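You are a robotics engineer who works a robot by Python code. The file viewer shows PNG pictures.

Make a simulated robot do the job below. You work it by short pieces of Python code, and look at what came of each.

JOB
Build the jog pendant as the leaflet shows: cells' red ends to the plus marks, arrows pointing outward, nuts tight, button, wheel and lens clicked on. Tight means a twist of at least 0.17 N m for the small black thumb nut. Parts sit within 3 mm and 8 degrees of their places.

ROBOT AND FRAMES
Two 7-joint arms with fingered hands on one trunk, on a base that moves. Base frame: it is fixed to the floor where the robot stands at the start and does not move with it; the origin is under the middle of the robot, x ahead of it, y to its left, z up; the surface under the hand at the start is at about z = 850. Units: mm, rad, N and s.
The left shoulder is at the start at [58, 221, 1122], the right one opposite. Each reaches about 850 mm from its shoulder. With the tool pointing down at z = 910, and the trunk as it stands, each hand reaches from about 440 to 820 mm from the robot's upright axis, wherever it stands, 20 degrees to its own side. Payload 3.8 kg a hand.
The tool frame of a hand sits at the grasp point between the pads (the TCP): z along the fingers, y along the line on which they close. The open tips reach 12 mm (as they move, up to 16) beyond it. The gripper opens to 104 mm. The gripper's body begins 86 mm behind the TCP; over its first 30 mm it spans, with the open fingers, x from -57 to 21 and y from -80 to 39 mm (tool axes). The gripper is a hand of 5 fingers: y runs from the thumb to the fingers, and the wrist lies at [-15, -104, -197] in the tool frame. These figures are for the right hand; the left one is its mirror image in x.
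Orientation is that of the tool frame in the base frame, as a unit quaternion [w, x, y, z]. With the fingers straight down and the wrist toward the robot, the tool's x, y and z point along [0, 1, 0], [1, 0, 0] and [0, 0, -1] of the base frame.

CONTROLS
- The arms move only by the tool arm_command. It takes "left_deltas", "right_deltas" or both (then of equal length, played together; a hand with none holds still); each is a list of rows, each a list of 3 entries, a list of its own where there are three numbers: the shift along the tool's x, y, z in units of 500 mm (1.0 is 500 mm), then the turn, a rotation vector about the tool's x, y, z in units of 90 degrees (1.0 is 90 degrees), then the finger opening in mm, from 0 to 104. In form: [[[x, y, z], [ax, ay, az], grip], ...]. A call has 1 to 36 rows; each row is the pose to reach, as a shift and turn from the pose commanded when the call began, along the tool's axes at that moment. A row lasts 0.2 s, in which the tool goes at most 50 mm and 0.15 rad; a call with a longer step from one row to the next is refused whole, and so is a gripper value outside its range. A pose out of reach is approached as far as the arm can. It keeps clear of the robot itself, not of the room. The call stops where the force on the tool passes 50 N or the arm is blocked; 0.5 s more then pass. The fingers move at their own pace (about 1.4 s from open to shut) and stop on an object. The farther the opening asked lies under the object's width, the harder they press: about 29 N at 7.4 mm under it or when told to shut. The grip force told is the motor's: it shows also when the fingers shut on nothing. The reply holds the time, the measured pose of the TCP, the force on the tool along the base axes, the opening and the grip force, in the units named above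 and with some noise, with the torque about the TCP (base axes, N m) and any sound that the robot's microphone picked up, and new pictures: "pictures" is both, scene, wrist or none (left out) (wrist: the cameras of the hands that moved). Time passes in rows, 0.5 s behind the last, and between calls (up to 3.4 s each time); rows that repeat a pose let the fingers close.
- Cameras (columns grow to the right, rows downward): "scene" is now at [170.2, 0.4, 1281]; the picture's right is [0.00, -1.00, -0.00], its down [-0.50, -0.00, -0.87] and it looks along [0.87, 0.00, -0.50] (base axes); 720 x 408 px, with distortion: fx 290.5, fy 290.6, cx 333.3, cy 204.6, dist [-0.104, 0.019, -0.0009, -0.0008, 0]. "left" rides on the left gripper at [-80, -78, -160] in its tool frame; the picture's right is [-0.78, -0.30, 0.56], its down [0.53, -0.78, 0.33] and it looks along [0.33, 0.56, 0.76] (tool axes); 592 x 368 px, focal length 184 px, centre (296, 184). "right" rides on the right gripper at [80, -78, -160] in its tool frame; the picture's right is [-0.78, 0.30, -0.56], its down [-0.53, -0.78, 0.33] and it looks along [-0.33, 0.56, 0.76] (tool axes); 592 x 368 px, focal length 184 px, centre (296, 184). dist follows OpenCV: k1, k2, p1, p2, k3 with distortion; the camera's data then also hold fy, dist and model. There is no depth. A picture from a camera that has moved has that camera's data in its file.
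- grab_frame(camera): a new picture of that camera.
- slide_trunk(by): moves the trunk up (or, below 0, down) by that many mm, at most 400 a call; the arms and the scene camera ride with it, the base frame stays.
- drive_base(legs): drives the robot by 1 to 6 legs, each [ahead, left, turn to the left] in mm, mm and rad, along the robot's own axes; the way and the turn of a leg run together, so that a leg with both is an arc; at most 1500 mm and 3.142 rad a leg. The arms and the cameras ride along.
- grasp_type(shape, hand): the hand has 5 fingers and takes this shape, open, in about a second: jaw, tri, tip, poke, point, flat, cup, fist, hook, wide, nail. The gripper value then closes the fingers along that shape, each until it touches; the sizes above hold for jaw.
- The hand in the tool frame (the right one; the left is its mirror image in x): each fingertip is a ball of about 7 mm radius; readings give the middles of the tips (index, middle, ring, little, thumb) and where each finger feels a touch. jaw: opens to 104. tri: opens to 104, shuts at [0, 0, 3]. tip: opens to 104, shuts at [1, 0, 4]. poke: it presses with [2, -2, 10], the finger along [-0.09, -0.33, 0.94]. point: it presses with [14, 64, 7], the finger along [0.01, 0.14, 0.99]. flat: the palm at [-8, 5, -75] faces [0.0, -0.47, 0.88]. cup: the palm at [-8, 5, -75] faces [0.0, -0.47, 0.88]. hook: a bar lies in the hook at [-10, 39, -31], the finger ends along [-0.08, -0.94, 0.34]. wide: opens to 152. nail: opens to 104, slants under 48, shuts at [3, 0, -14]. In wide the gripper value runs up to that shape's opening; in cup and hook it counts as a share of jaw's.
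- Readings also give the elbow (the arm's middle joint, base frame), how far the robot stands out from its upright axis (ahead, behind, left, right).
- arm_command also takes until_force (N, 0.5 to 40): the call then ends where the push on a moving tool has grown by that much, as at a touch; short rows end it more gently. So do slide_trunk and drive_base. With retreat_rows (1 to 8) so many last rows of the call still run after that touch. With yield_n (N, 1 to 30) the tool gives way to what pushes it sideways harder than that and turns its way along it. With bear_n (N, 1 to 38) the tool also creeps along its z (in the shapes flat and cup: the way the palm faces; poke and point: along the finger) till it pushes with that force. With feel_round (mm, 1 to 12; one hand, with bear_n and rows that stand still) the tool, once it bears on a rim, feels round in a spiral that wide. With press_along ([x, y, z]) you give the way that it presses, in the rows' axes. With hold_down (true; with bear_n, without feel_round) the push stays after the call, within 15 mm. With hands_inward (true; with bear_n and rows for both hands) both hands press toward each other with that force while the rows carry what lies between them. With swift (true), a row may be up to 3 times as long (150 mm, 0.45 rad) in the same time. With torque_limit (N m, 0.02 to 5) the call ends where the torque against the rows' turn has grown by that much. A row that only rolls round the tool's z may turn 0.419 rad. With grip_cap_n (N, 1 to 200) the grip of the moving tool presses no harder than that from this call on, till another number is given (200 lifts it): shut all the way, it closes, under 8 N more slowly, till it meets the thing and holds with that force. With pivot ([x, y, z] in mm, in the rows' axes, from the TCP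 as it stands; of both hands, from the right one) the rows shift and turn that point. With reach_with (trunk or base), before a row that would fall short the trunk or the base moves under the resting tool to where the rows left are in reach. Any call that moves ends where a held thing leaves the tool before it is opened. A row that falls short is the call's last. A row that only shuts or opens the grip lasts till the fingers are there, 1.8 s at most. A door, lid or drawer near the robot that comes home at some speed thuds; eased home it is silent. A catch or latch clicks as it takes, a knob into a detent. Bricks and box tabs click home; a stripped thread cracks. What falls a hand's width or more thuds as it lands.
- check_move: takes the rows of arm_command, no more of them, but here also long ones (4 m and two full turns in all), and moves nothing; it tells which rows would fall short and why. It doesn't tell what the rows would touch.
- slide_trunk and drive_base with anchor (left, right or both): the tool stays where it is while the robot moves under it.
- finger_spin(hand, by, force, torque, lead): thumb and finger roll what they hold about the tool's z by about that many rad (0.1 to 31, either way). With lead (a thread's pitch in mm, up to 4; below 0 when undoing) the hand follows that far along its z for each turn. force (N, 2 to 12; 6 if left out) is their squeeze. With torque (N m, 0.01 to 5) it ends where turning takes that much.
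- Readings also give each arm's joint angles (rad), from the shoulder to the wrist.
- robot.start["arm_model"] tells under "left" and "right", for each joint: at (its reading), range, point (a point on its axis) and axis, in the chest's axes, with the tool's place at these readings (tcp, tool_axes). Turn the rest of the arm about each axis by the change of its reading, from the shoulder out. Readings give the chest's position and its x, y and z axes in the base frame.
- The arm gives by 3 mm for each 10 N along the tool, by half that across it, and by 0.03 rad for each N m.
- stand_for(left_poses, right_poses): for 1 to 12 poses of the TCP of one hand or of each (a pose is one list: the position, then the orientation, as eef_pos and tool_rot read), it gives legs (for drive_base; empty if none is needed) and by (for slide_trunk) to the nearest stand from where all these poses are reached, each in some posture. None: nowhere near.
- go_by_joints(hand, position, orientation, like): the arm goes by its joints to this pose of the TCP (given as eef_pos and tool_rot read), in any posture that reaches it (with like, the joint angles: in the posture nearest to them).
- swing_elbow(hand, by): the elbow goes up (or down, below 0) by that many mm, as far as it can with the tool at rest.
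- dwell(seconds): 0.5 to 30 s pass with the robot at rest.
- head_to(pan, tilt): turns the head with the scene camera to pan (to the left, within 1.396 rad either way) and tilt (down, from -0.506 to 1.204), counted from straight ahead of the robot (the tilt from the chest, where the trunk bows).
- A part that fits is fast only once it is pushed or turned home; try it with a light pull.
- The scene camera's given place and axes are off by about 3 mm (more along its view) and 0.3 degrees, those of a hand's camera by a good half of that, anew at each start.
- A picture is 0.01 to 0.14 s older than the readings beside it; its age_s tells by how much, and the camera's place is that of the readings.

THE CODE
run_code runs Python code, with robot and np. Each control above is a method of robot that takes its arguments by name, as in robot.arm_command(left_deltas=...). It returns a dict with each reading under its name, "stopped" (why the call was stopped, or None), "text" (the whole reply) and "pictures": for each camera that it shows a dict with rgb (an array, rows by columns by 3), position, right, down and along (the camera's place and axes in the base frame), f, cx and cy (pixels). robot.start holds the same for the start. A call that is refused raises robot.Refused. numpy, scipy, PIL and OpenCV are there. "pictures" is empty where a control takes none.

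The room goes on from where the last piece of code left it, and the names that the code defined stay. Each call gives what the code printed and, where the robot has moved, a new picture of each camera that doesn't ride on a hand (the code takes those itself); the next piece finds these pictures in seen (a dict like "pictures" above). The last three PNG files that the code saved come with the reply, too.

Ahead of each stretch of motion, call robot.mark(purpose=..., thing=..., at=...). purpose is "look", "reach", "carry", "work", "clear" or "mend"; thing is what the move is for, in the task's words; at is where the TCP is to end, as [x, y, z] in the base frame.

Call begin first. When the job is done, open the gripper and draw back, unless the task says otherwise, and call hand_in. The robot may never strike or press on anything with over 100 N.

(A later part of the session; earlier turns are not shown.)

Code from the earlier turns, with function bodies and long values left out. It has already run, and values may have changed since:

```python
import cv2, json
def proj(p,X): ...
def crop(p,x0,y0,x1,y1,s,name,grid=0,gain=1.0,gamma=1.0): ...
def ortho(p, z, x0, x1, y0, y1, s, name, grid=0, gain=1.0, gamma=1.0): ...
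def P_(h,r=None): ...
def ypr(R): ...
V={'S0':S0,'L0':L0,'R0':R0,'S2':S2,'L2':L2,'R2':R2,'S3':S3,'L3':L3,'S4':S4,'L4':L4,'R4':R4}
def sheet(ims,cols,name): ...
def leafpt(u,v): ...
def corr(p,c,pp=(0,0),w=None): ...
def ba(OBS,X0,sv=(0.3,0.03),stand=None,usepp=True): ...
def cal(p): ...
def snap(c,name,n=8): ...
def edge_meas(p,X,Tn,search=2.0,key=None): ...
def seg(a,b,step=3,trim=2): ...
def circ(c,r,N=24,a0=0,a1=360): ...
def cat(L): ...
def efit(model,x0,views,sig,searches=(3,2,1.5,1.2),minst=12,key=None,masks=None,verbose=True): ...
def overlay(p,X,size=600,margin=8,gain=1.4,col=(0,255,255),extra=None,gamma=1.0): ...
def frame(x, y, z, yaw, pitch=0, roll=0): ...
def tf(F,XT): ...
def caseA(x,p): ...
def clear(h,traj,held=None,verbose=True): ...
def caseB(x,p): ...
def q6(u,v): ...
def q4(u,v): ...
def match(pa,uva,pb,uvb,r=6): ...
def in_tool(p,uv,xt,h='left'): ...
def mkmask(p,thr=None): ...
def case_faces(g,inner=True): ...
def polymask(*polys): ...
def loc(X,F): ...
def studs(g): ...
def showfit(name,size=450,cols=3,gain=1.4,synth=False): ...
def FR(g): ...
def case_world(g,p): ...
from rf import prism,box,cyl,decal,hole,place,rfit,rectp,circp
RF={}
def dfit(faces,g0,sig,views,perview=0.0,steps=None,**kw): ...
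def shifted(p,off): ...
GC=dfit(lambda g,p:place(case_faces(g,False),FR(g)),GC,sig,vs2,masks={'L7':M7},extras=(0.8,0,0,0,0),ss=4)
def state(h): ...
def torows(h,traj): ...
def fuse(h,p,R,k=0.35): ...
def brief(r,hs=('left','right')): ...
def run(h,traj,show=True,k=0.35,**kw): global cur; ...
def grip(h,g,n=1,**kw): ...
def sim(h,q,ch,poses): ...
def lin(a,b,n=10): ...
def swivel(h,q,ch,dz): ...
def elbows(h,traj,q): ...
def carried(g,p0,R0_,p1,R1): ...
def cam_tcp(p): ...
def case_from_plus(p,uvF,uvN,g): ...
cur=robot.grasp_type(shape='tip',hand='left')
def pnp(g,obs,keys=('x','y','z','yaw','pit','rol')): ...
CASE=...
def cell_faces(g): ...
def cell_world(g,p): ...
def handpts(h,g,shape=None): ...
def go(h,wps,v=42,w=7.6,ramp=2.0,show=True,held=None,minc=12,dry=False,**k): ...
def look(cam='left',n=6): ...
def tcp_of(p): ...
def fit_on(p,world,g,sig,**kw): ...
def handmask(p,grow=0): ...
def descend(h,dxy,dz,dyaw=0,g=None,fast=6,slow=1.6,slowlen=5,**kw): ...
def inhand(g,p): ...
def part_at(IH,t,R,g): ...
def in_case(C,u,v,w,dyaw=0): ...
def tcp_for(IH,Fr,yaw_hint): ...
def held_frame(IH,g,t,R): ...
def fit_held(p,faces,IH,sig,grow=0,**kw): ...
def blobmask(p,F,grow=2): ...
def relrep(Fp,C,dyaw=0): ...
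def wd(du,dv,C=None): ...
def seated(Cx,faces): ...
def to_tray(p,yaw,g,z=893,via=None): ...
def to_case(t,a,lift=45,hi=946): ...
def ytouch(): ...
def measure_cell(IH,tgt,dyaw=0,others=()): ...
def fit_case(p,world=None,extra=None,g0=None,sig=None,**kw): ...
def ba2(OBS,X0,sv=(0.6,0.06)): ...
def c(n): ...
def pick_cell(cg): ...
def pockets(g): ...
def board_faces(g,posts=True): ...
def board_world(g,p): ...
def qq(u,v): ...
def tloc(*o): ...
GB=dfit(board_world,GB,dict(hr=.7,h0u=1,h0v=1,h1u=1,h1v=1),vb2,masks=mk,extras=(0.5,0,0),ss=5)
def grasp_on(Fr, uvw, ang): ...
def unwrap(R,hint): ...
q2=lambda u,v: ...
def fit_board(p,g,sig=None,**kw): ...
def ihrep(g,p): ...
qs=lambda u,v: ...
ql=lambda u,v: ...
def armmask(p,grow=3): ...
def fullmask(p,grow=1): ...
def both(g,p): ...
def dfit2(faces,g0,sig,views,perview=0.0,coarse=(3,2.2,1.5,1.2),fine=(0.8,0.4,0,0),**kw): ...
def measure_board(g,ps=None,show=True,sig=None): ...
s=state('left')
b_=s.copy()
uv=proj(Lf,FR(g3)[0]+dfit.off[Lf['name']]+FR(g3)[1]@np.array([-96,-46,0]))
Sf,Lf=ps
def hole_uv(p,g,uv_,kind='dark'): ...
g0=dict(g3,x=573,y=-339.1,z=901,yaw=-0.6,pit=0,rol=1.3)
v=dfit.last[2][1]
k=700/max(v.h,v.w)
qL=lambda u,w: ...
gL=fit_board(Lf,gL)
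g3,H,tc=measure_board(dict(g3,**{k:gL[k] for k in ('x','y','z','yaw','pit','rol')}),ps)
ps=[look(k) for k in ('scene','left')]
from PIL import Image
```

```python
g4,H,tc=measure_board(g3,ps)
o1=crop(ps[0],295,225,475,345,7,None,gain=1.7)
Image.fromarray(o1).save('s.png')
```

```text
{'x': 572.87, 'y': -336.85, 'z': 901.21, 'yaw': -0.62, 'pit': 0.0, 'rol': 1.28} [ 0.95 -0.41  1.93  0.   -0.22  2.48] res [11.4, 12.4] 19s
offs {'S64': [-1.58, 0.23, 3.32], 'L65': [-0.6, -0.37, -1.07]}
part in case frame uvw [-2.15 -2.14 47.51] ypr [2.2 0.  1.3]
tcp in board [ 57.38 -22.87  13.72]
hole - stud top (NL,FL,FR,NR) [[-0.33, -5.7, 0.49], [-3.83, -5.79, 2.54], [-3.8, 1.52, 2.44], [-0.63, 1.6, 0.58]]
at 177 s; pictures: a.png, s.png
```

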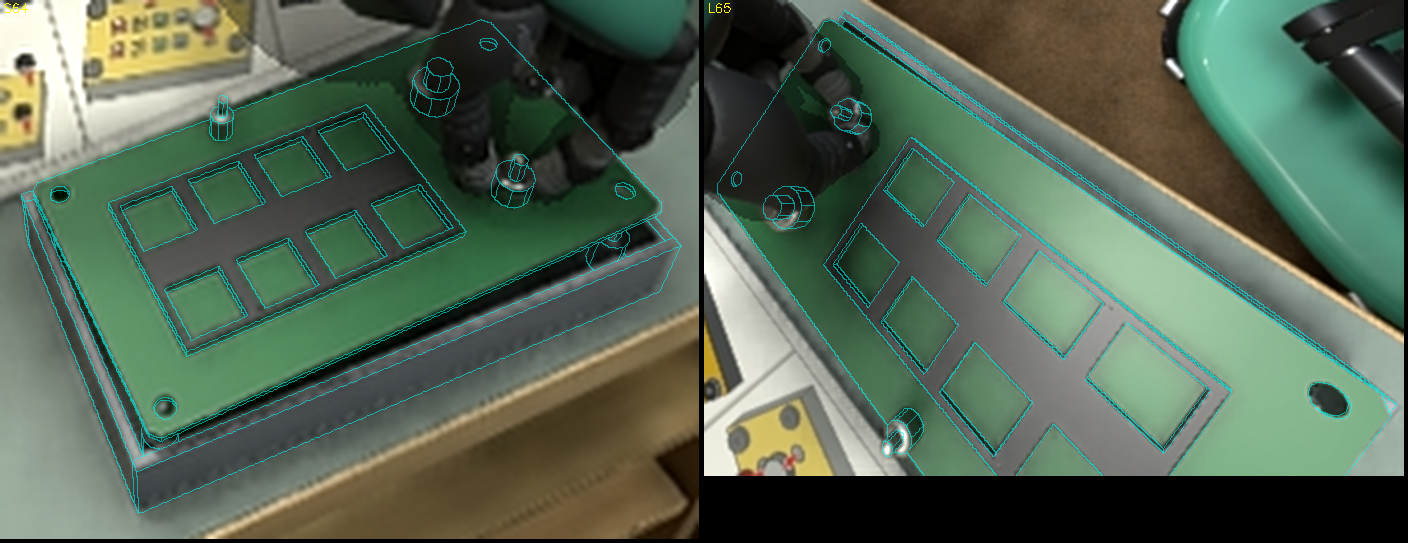

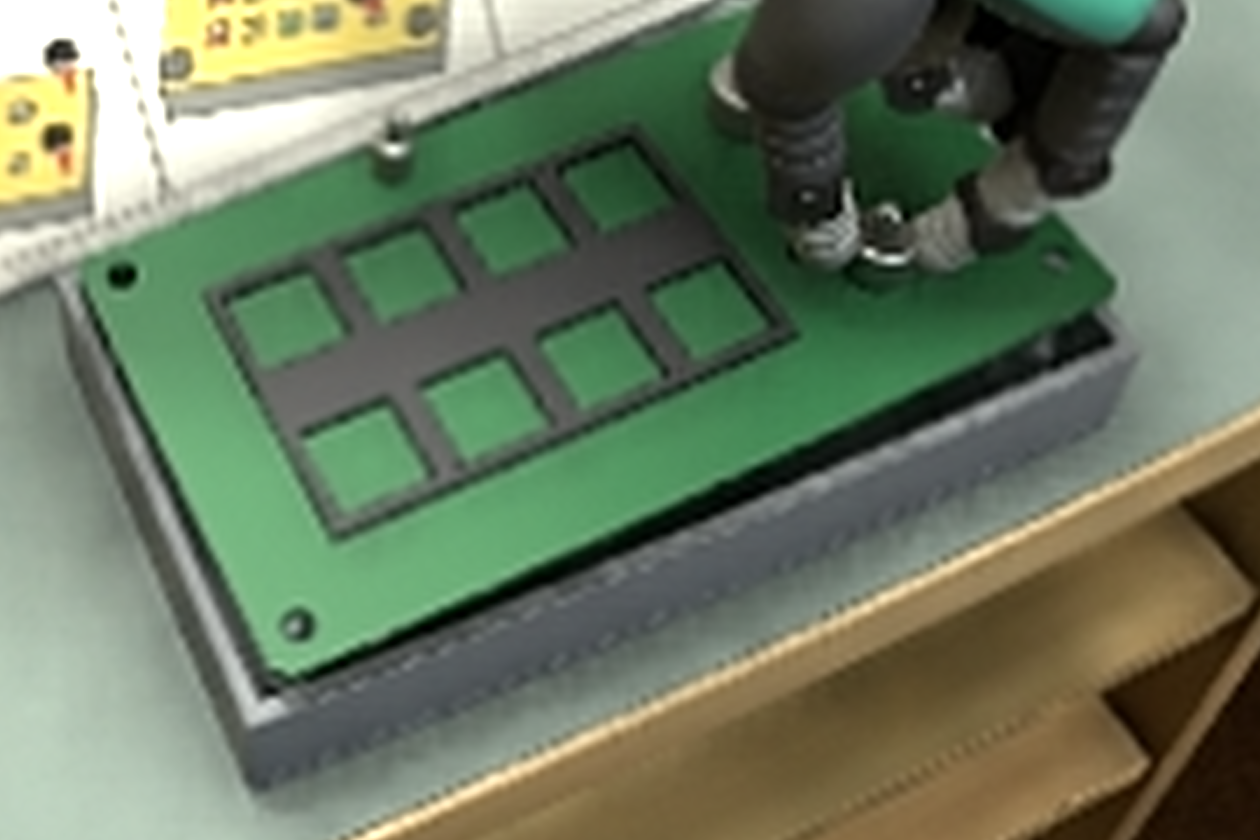

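```python
print(list(V.keys()))
best=[]
for n,p0 in V.items():
    if p0.get('cam')!='left': continue
    p=c(n)
    for k,(u,v) in enumerate(studs(GC)):
        F=FR(CASE); X=F[0]+F[1]@np.array([u,v,40.])
        d=X-p['position']; 
        if d@p['along']<30: continue
        uv=np.array(proj(p,X)).ravel()
        if 10<uv[0]<582 and 10<uv[1]<358: best.append((d@p['along'],n,k,uv))
best.sort(key=lambda t:t[0]); print([(round(b[0]),b[1],b[2]) for b in best[:30]])
```

```text
['S0', 'L0', 'R0', 'S2', 'L2', 'R2', 'S3', 'L3', 'S4', 'L4', 'R4', 'L5', 'L6', 'L7', 'L8', 'L9', 'L10', 'L11', 'L12', 'L13', 'L14', 'S5', 'L15', 'L16', 'L17', 'S6', 'L18', 'L19', 'L20', 'L21', 'L22', 'L23', 'L24', 'L25', 'S7', 'L27', 'S28', 'L29', 'L30', 'L31', 'S32', 'L33', 'L34', 'L35', 'S36', 'L37', 'L38', 'L39', 'L40', 'L41', 'L42', 'L43', 'L44', 'L45', 'L46', 'L47', 'L48', 'L49', 'S50', 'L51', 'L52', 'L53', 'L54', 'L55', 'S56', 'S57', 'L58', 'L59', 'S60', 'L61', 'S62', 'L63', 'S64', 'L65']
[(108, 'L41', 3), (113, 'L58', 0), (114, 'L61', 0), (115, 'L63', 0), (115, 'L65', 0), (117, 'L34', 1), (118, 'L40', 3), (120, 'L55', 0), (120, 'L33', 1), (130, 'L31', 1), (136, 'L47', 3), (140, 'L42', 3), (149, 'L46', 3), (154, 'L41', 2), (154, 'L35', 1), (155, 'L24', 3), (159, 'L24', 0), (164, 'L48', 3), (165, 'L40', 2), (168, 'L34', 0), (170, 'L41', 0), (172, 'L33', 0), (176, 'L47', 2), (177, 'L40', 0), (181, 'L23', 3), (181, 'L31', 0), (184, 'L34', 2), (186, 'L23', 0), (187, 'L33', 2), (187, 'L42', 2)]
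at 177 s; pictures: none, as the robot has not moved
```

```python
ims=[]
for b in best:
    if b[1] in ('L41','L34','L40','L33','L31','L47','L42','L46','L35','L48') and len(ims)<12:
        p=c(b[1]); u,v=b[3]; ims.append(crop(p,u-16,v-16,u+16,v+16,11,None,gain=1.6,gamma=0.8)); cv2.putText(ims[-1],f'{b[1]} {b[2]}',(5,20),0,0.6,(255,255,0),1)
sheet(ims,4,'a.png')
```

```text
at 177 s; pictures: a.png
```

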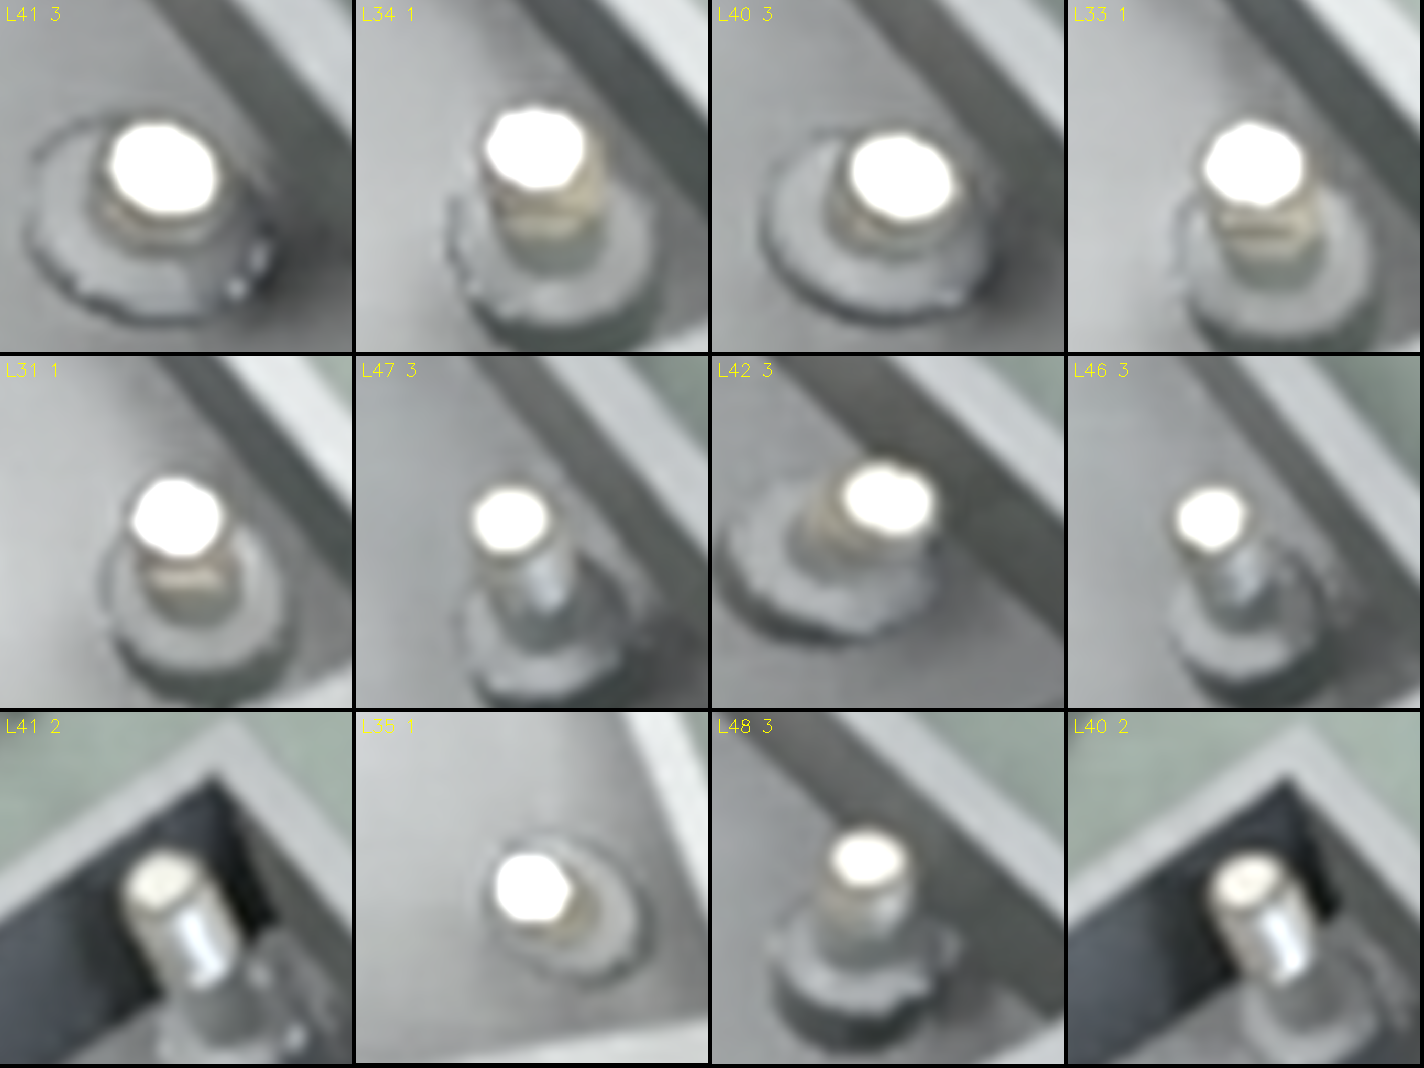

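```python
s=state('left'); print(s)
d=np.array(wd(1.25,-0.05))[:2]
tr=[]
for k in (0.3,0.7,1,1):
    t=s.copy(); t[:2]+=d*k; t[3]+=-2.0*k; tr.append(t)
robot.mark(purpose='carry',thing='green board onto the studs',at=[float(tr[-1][0]),float(tr[-1][1]),890.0])
r=run('left',np.array(tr),k=0.1)
print(cur['left_fingertips'],cur['left_touch'])
g5=dict(g4); g5['yaw']-=2.0; g5['x']+=2.0; g5['y']-=2.0
g5,H,tc=measure_board(g5)
```

```text
[ 548.41 -395.79  914.19 -117.81   -3.19   -0.      0.  ]
t=177.8 stop=None
 left: p=[549.5, -396.7, 913.6] ypr=[-119.8, -3.1, -0.1] F=[0.3, 0.2, -0.8] T=[-0.1, 0.08, -0.01] w=11.9 gf=15.9 elbow=[650.2, 2.8, 1150.9]
 EXTRA: left_touch: [[-1.8, 8.9, 5.7], -, -, -, [-3.1, -7.6, 2.5]]
[[-2.4, 12.1, 4.0], [8.3, -1.7, -58.9], [25.0, -5.0, -65.2], [36.9, -5.8, -70.8], [-1.0, -12.1, 3.6]] [[-1.8, 8.9, 5.7], None, None, None, [-3.1, -7.6, 2.5]]
{'x': 574.52, 'y': -338.25, 'z': 900.64, 'yaw': -1.65, 'pit': -0.23, 'rol': 0.62} [ 0.32 -0.36  1.05 -0.08 -0.12  2.05] res [9.9, 11.9] 22s
offs {'S66': [0.39, -0.47, 0.45], 'L67': [-0.69, 0.38, -0.56]}
part in case frame uvw [-0.83 -0.43 46.94] ypr [ 1.2 -0.2  0.6]
tcp in board [ 57.46 -22.73  13.31]
hole - stud top (NL,FL,FR,NR) [[0.12, -2.32, 0.06], [-1.73, -2.34, 1.06], [-1.68, 1.52, 1.78], [-0.01, 1.54, 0.88]]
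at 178 s; pictures: scene, a.png
```

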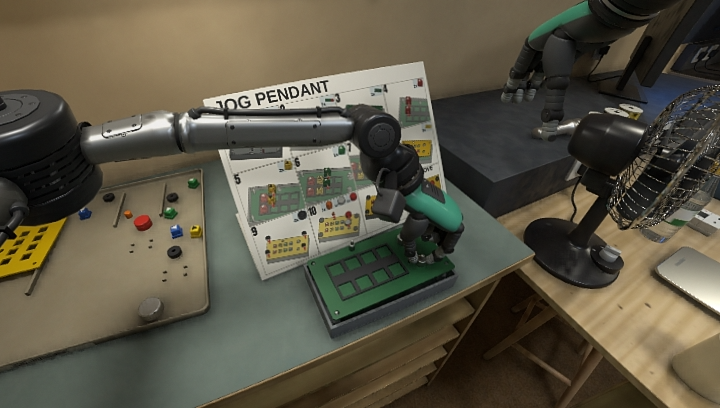

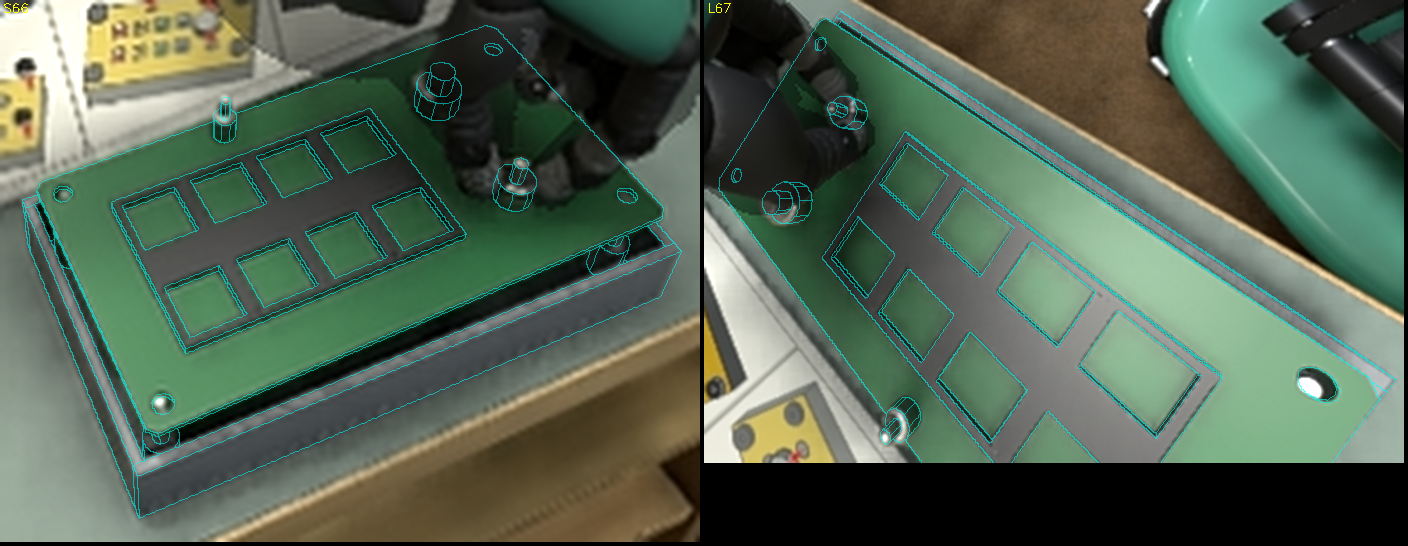

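```python
s=state('left'); print(s)
d=np.array(wd(0.35,-0.7))[:2]
tr=[]
for k in (0.25,0.5,0.75,1,1):
    t=s.copy(); t[:2]+=d*k; t[3]+=-1.8*k; t[2]-=0.8*k*k; tr.append(t)
r=run('left',np.array(tr),k=0.1)
print(cur['left_fingertips'],cur['left_touch'])
g6=dict(g5); g6['yaw']-=1.2; g6['x']+=0.4; g6['y']-=0.8; g6['z']-=1
g6,H,tc=measure_board(g6)
```

```text
[ 548.42 -397.    914.13 -119.81   -3.18   -0.01    0.  ]
t=179.1 stop=None
 left: p=[547.5, -397.2, 913.9] ypr=[-121.7, -3.4, -0.2] F=[0.0, 1.2, -1.8] T=[-0.02, 0.04, 0.01] w=11.9 gf=15.7 elbow=[647.6, -3.3, 1150.8]
 EXTRA: left_touch: [[-1.8, 8.5, 5.2], -, -, -, [-2.6, -8.2, 3.7]]
[[-2.4, 12.1, 4.0], [8.3, -1.7, -58.9], [25.0, -5.0, -65.2], [36.9, -5.8, -70.8], [-1.0, -12.1, 3.6]] [[-1.8, 8.5, 5.2], None, None, None, [-2.6, -8.2, 3.7]]
{'x': 574.56, 'y': -339.56, 'z': 900.13, 'yaw': -3.22, 'pit': -0.72, 'rol': 0.97} [ 0.7  -0.36 -0.46  0.04 -0.03  0.57] res [10.8, 12.1] 23s
offs {'S68': [-0.03, -0.31, 1.51], 'L69': [0.81, -0.47, 0.21]}
part in case frame uvw [ 0.47 -0.31 46.43] ypr [-0.4 -0.7  1. ]
tcp in board [ 57.66 -22.49  13.01]
hole - stud top (NL,FL,FR,NR) [[0.18, 0.44, -1.55], [0.84, 0.42, 0.0], [0.79, -1.0, 2.33], [0.19, -0.98, 0.93]]
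at 179 s; pictures: scene, a.png
```

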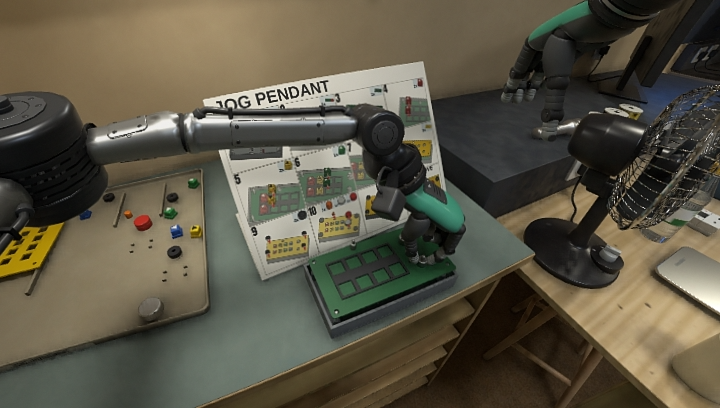

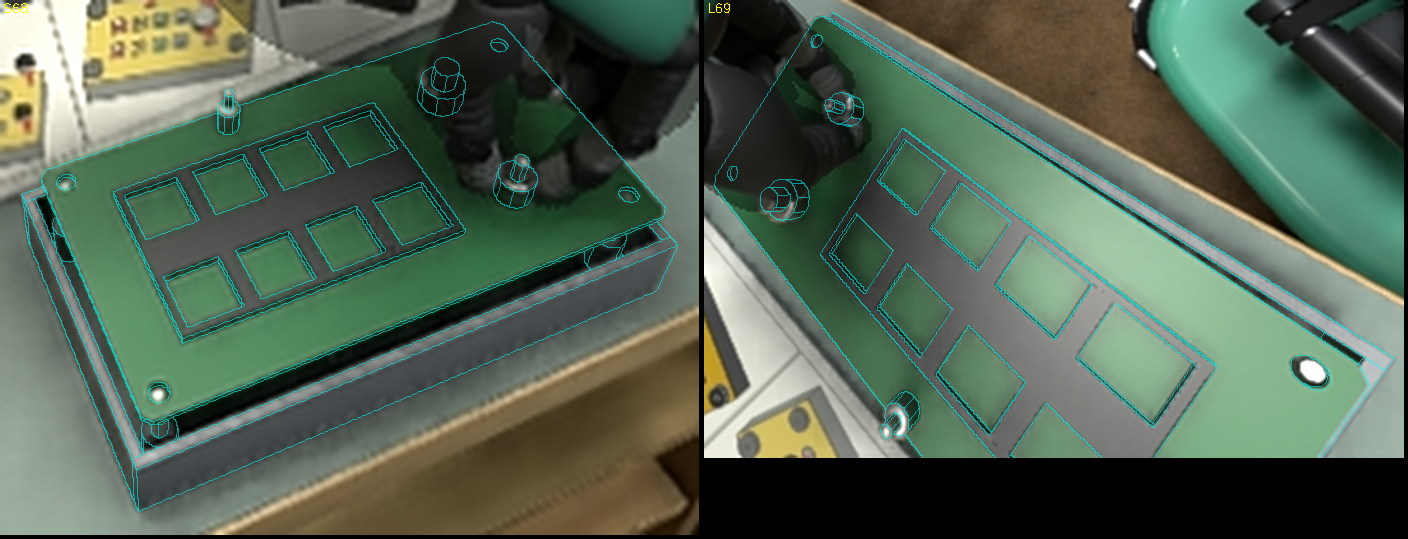

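```python
s=state('left'); print(s)
d=np.array(wd(-0.45,0.8))[:2]
tr=[]
for k,dz in ((0.6,0),(1,0.6),(1,1.8),(1,3.2),(1,4.8),(1,6.5)):
    t=s.copy(); t[:2]+=d*k; t[2]-=dz; tr.append(t)
r=run('left',np.array(tr),k=0.1,until_force=3.5)
print(cur['left_fingertips'],cur['left_touch'])
g7=dict(g6); g7['z']-=(913.7-P_('left')[2])
g7,H,tc=measure_board(g7)
```

```text
[ 547.68 -397.31  913.39 -121.62   -3.2    -0.03    0.  ]
t=180.8 stop=None
 left: p=[549.9, -396.3, 906.1] ypr=[-121.7, -3.4, -0.2] F=[-0.3, -0.3, -0.9] T=[-0.08, 0.07, -0.03] w=11.9 gf=15.9 elbow=[649.0, -1.1, 1149.7]
 EXTRA: left_touch: [[-1.7, 9.4, 5.3], -, -, -, [-2.0, -8.6, 2.7]]
[[-2.4, 12.1, 4.0], [8.3, -1.7, -58.9], [25.0, -5.0, -65.2], [36.9, -5.8, -70.8], [-1.0, -12.1, 3.6]] [[-1.7, 9.4, 5.3], None, None, None, [-2.0, -8.6, 2.7]]
{'x': 574.53, 'y': -339.34, 'z': 893.42, 'yaw': -2.94, 'pit': -0.84, 'rol': 1.68} [ 0.37 -0.38  1.04 -0.14 -0.67  1.18] res [11.3, 12.3] 26s
offs {'S70': [-0.79, 0.04, 2.85], 'L71': [-1.06, -1.37, 1.04]}
part in case frame uvw [ 0.26 -0.36 39.72] ypr [-0.1 -0.8  1.7]
tcp in board [ 57.61 -22.11  13.44]
hole - stud top (NL,FL,FR,NR) [[0.21, -0.05, -9.04], [0.39, -0.09, -6.34], [0.36, -0.55, -3.65], [0.2, -0.52, -6.09]]
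at 181 s; pictures: scene, a.png
```

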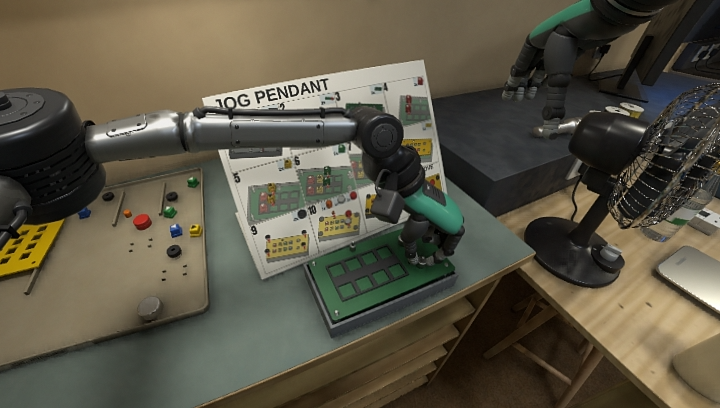

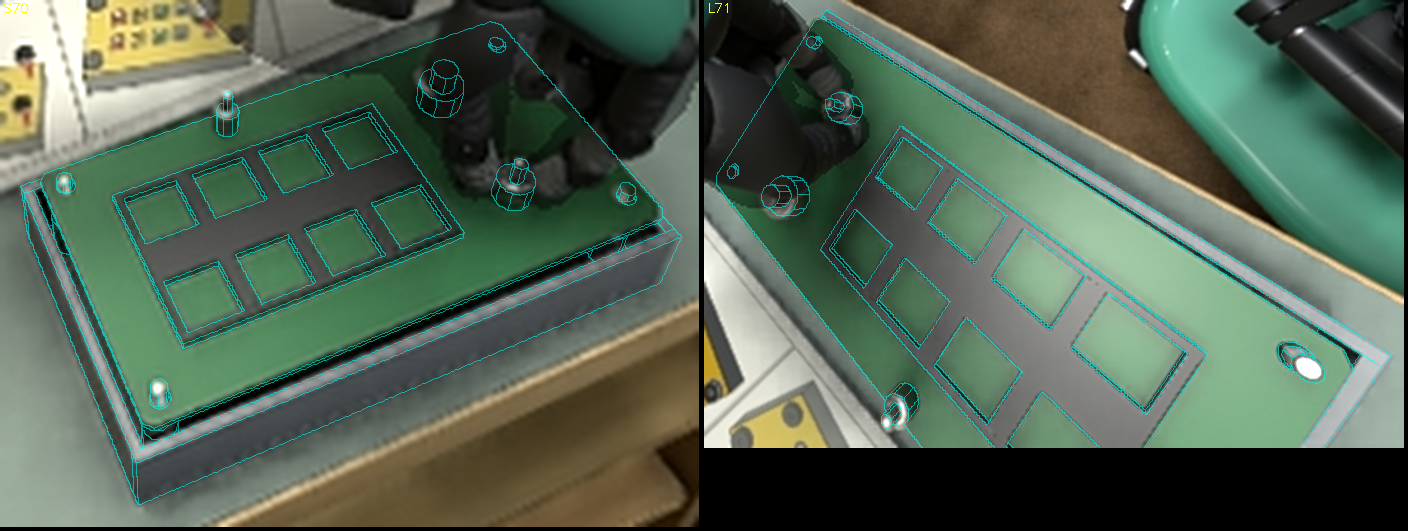

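```python
r=descend('left',(0,0),-18.5,fast=4,slow=1.5,slowlen=5,until_force=4,k=0.1)
print(cur['left_fingertips'],cur['left_touch'])
g8=dict(g7); g8['z']=876.7; g8['pit']=0; g8['rol']=0
g8,H,tc=measure_board(g8)
```

```text
t=182.9 stop=None
 left: p=[547.9, -396.7, 889.3] ypr=[-121.7, -3.4, -0.2] F=[-0.7, 0.3, 1.6] T=[-0.08, 0.09, -0.06] w=12.1 gf=16.3 elbow=[649.3, 0.5, 1138.5]
 EXTRA: left_touch: [[-1.1, 9.5, 6.4], -, -, -, [-1.2, -8.2, 3.1]]
[[-1.3, 12.4, 2.9], [8.3, -1.7, -58.9], [25.0, -5.0, -65.2], [36.9, -5.8, -70.8], [-1.0, -12.1, 3.6]] [[-1.1, 9.5, 6.4], None, None, None, [-1.2, -8.2, 3.1]]
{'x': 574.43, 'y': -339.41, 'z': 877.32, 'yaw': -2.73, 'pit': -0.48, 'rol': -0.31} [ 0.62 -0.46 -0.89 -0.08  0.04  0.02] res [9.4, 10.8] 26s
offs {'S72': [0.66, -0.38, -0.27], 'L73': [-0.85, 0.06, -0.69]}
part in case frame uvw [ 0.33 -0.46 23.62] ypr [ 0.1 -0.5 -0.3]
tcp in board [ 57.52 -23.18  12.06]
hole - stud top (NL,FL,FR,NR) [[0.4, -0.59, -22.93], [0.29, -0.59, -23.42], [0.29, -0.35, -21.8], [0.39, -0.35, -21.36]]
at 183 s; pictures: scene, a.png
```

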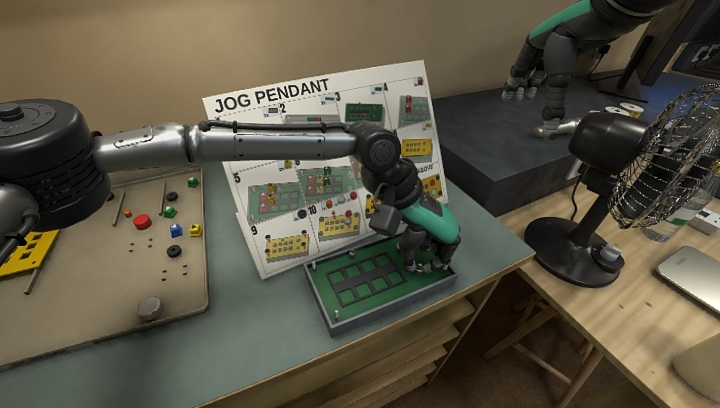

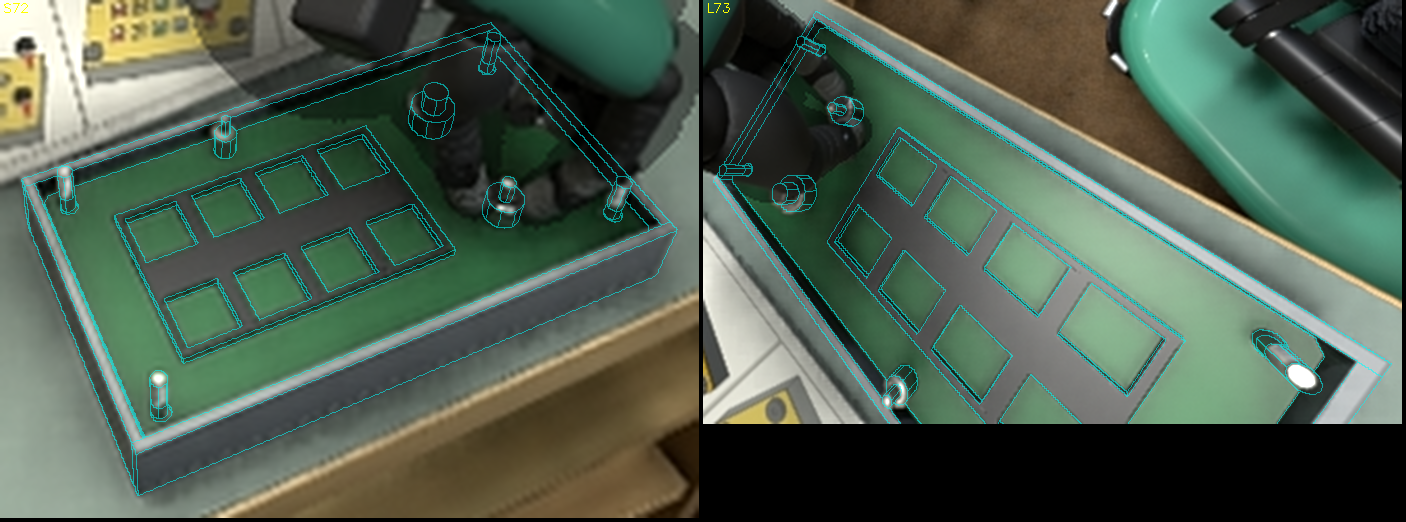

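```python
KEYS={'r1':(705,400),'r2':(935,355),'y1':(780,330),'y2':(821,-74),'g1':(906,-25),'g2':(997,-82),'b1':(840,-36),'b2':(990,165)}
def views_of(X,maxd=700,cams=('left','right','scene'),names=None):
    out=[]
    for n,p0 in V.items():
        if names and n not in names: continue
        cam=p0.get('cam',{'L':'left','R':'right','S':'scene'}[n[0]])
        if cam not in cams: continue
        p=c(n); d=np.array(X)-p['position']; dd=d@p['along']
        if dd<30: continue
        uv=np.array(proj(p,X)).ravel(); h,w=p['rgb'].shape[:2]
        if 8<uv[0]<w-8 and 8<uv[1]<h-8 and np.linalg.norm(d)<maxd: out.append((p['f']/dd,n,uv))
    out.sort(key=lambda t:-t[0]); return out
for k,xy in KEYS.items():
    print(k,[(n,round(s,2)) for s,n,uv in views_of([*xy,862])[:10]])
```

```text
r1 [('L44', np.float64(0.85)), ('L45', np.float64(0.84)), ('L43', np.float64(0.77)), ('L52', np.float64(0.57)), ('L51', np.float64(0.57)), ('L49', np.float64(0.54)), ('L53', np.float64(0.54)), ('L54', np.float64(0.54)), ('L0', np.float64(0.32))]
r2 [('L51', np.float64(0.6)), ('L52', np.float64(0.6)), ('L53', np.float64(0.58)), ('L54', np.float64(0.58)), ('L49', np.float64(0.57)), ('L44', np.float64(0.54)), ('L45', np.float64(0.54)), ('L39', np.float64(0.53)), ('L38', np.float64(0.53)), ('L43', np.float64(0.51))]
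y1 [('L44', np.float64(0.76)), ('L45', np.float64(0.76)), ('L43', np.float64(0.7)), ('L51', np.float64(0.65)), ('L52', np.float64(0.65)), ('L53', np.float64(0.62)), ('L54', np.float64(0.62)), ('L49', np.float64(0.62)), ('L29', np.float64(0.57)), ('L30', np.float64(0.57))]
y2 [('L39', np.float64(1.18)), ('L38', np.float64(1.17)), ('L37', np.float64(1.05)), ('L29', np.float64(0.8)), ('L30', np.float64(0.8)), ('L4', np.float64(0.77)), ('L5', np.float64(0.76)), ('L27', np.float64(0.74)), ('L3', np.float64(0.63)), ('L24', np.float64(0.53))]
g1 [('L39', np.float64(0.84)), ('L38', np.float64(0.84)), ('L37', np.float64(0.77)), ('L29', np.float64(0.63)), ('L30', np.float64(0.63)), ('L4', np.float64(0.62)), ('L5', np.float64(0.62)), ('L27', np.float64(0.59)), ('L3', np.float64(0.53)), ('S4', np.float64(0.48))]
g2 [('L7', np.float64(0.96)), ('L15', np.float64(0.95)), ('L8', np.float64(0.95)), ('L19', np.float64(0.94)), ('L9', np.float64(0.94)), ('L11', np.float64(0.91)), ('L21', np.float64(0.88)), ('L20', np.float64(0.88)), ('L16', np.float64(0.88)), ('L17', np.float64(0.86))]
b1 [('L39', np.float64(1.03)), ('L38', np.float64(1.03)), ('L37', np.float64(0.93)), ('L29', np.float64(0.73)), ('L30', np.float64(0.73)), ('L4', np.float64(0.73)), ('L5', np.float64(0.72)), ('L27', np.float64(0.68)), ('L3', np.float64(0.61)), ('S4', np.float64(0.52))]
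b2 [('L51', np.float64(0.99)), ('L52', np.float64(0.98)), ('L53', np.float64(0.94)), ('L54', np.float64(0.94)), ('L49', np.float64(0.9)), ('L6', np.float64(0.78)), ('L22', np.float64(0.73)), ('L14', np.float64(0.73)), ('L44', np.float64(0.58)), ('L45', np.float64(0.58))]
at 183 s; pictures: none, as the robot has not moved
```

```python
def around(p,X,rad,size,gain=1.3,gamma=1.0,label=True):
    X=np.array(X,float); uv=np.array(proj(p,X)).ravel(); s=p['f']/((X-p['position'])@p['along']); r=rad*s
    o=crop(p,uv[0]-r,uv[1]-r,uv[0]+r,uv[1]+r,size/(2*r),None,gain=gain,gamma=gamma)
    if label: cv2.putText(o,p['name'],(4,16),0,0.5,(255,255,0),1)
    return o
sel={'r1':['L44','L45','L43','L49'],'r2':['L51','L49','L44','L39'],'y1':['L44','L43','L49','L29'],'y2':['L39','L37','L29','L4']}
sheet([around(c(n),[*KEYS[k],862],30,340) for k in sel for n in sel[k]],4,'a.png')
sel={'g1':['L39','L37','L4','S4'],'g2':['L7','L15','L9','L39'],'b1':['L39','L37','L29','L4'],'b2':['L51','L49','L6','L44']}
sheet([around(c(n),[*KEYS[k],862],30,340) for k in sel for n in sel[k]],4,'b.png')
```

```text
at 183 s; pictures: a.png, b.png
```

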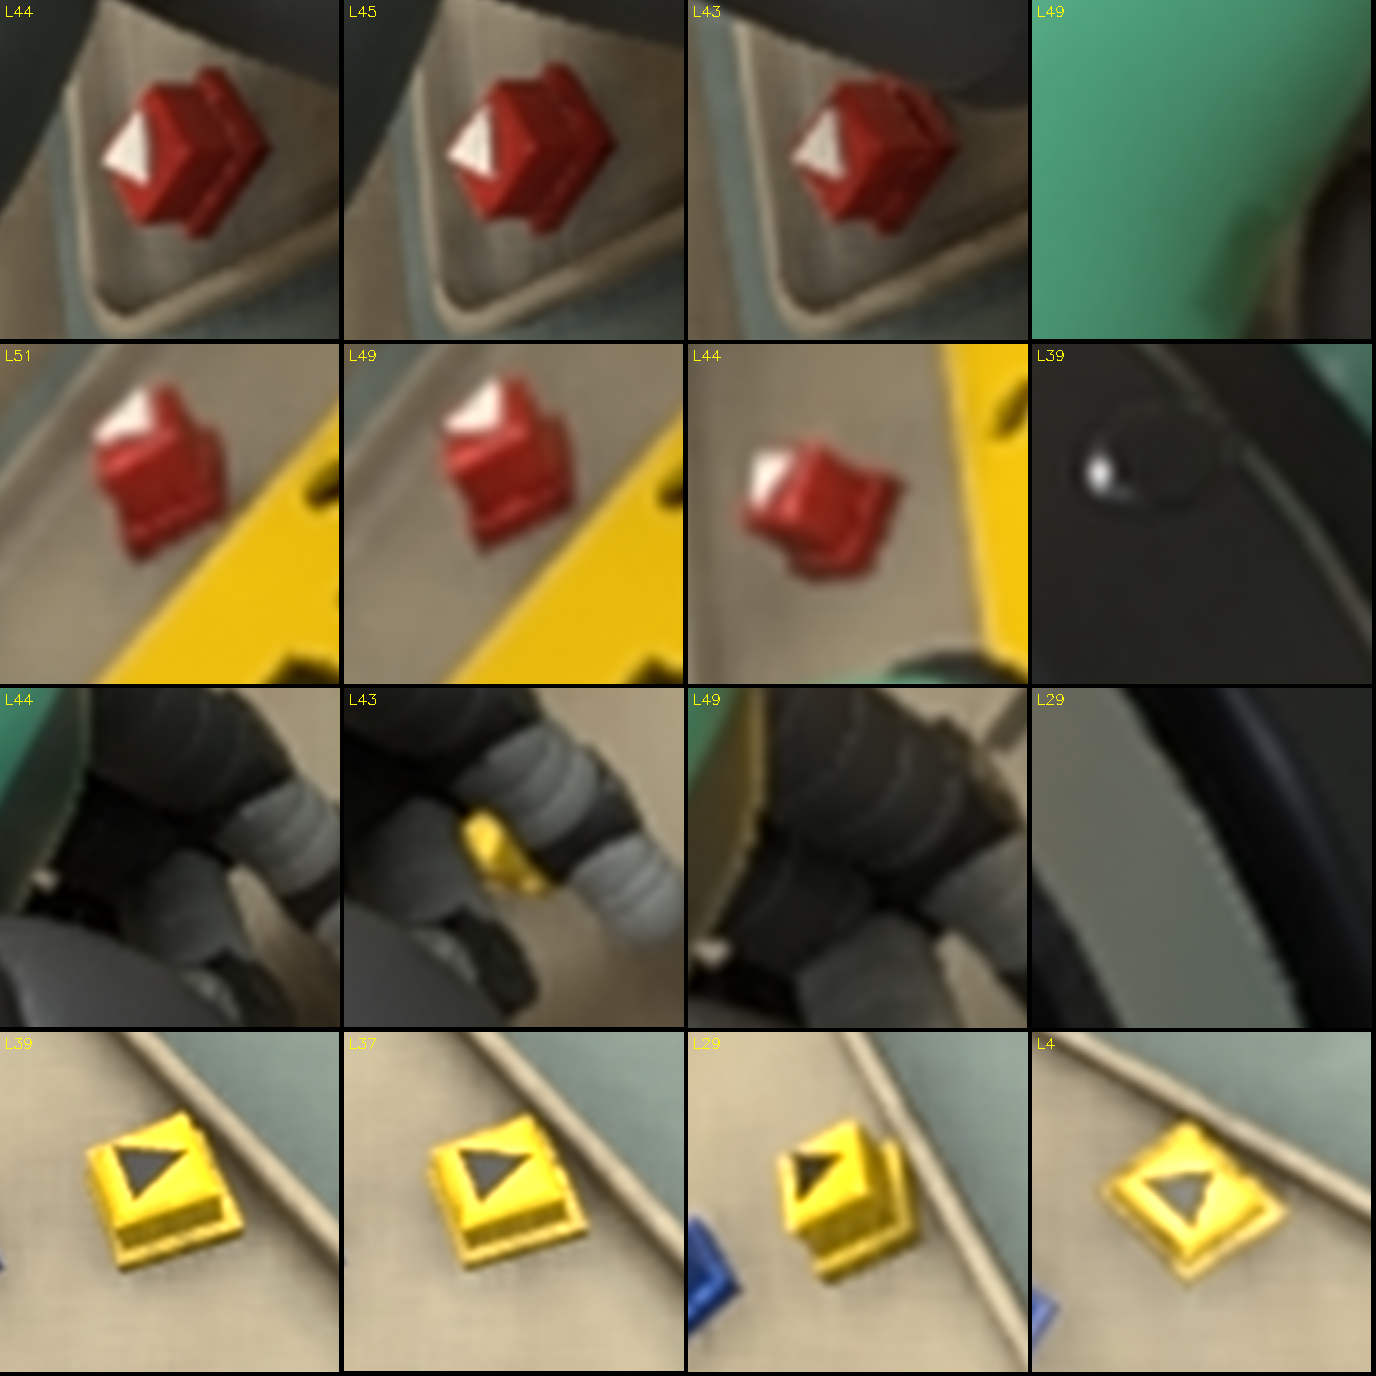

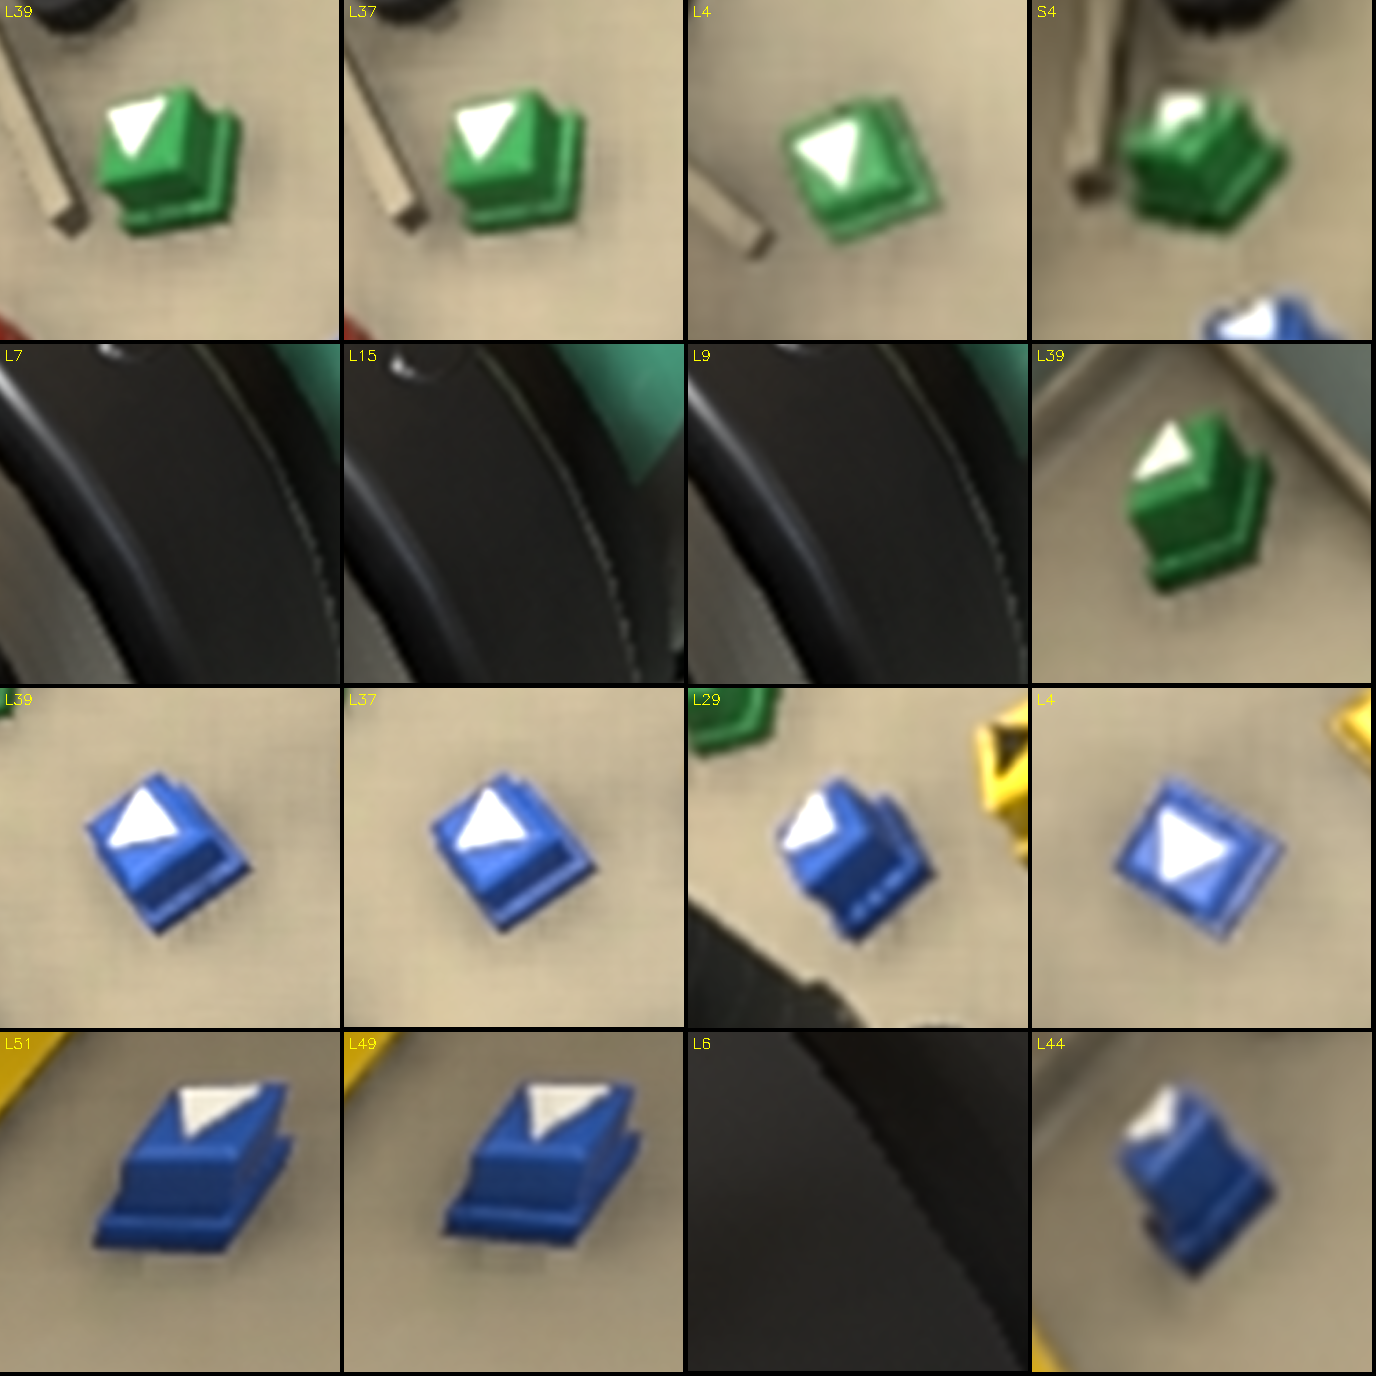

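```python
import os
print(os.getcwd(), os.listdir('.'))
print([k for k in RF if not k.startswith('__')])
F=prism([(0,0),(1,0),(1,1),(0,1)],0,1,'m','n',top='t'); 
for f in F: print(f)
print(decal([(0,0),(1,0),(1,1)],1,'m','d'))
print(cyl(0,0,1,0,1,'m','c',4,0.5)[:2])
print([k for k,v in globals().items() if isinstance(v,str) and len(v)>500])
```

```text
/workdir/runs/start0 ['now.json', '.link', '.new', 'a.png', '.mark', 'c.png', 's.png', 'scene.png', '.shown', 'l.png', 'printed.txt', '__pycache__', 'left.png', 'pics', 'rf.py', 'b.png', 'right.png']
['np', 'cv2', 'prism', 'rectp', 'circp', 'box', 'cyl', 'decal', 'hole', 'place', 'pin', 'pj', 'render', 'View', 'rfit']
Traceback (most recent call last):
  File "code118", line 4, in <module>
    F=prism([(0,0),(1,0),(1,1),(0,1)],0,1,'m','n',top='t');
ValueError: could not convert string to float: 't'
at 183 s; pictures: none, as the robot has not moved
```

```python
GK=dict(f=20,fh=3,b=15,h1=14,t=13.5,h=15.5,ta=5.5,tb=4,tw=5.5)
def key_faces(g):
    F=box(0,0,g['f'],g['f'],0,g['fh'],'key','fl')+box(0,0,g['b'],g['b'],g['fh'],g['h1'],'key','bo')
    F+=prism(rectp(0,0,g['b'],g['b']),g['h1'],g['h'],'key','ch',rectp(0,0,g['t'],g['t']))
    F+=decal([(-g['tw'],-g['tb']),(g['tw'],-g['tb']),(0,g['ta'])],g['h'],'arrow','ar')
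    return F
def key_world(g,p): return place(key_faces(g),FR(g))
ims=[]
for k,names in {'b1':['L39','L4','S4'],'g1':['L39','L4','S4'],'y2':['L39','L4','S4'],'g2':['L39','L4','S4'],'r1':['L44','L43','L0'],'r2':['L51','L44','L43'],'b2':['L51','L44','L43'],'y1':['L0','S0','S2']}.items():
    for n in names:
        x,y=KEYS[k]; o=ortho(c(n),870,x-25,x+25,y-25,y+25,4.6,None,gain=1.3); cv2.putText(o,k+' '+n,(4,16),0,0.5,(255,255,0),1); ims.append(o)
sheet(ims,6,'a.png')
```

```text
at 183 s; pictures: a.png
```

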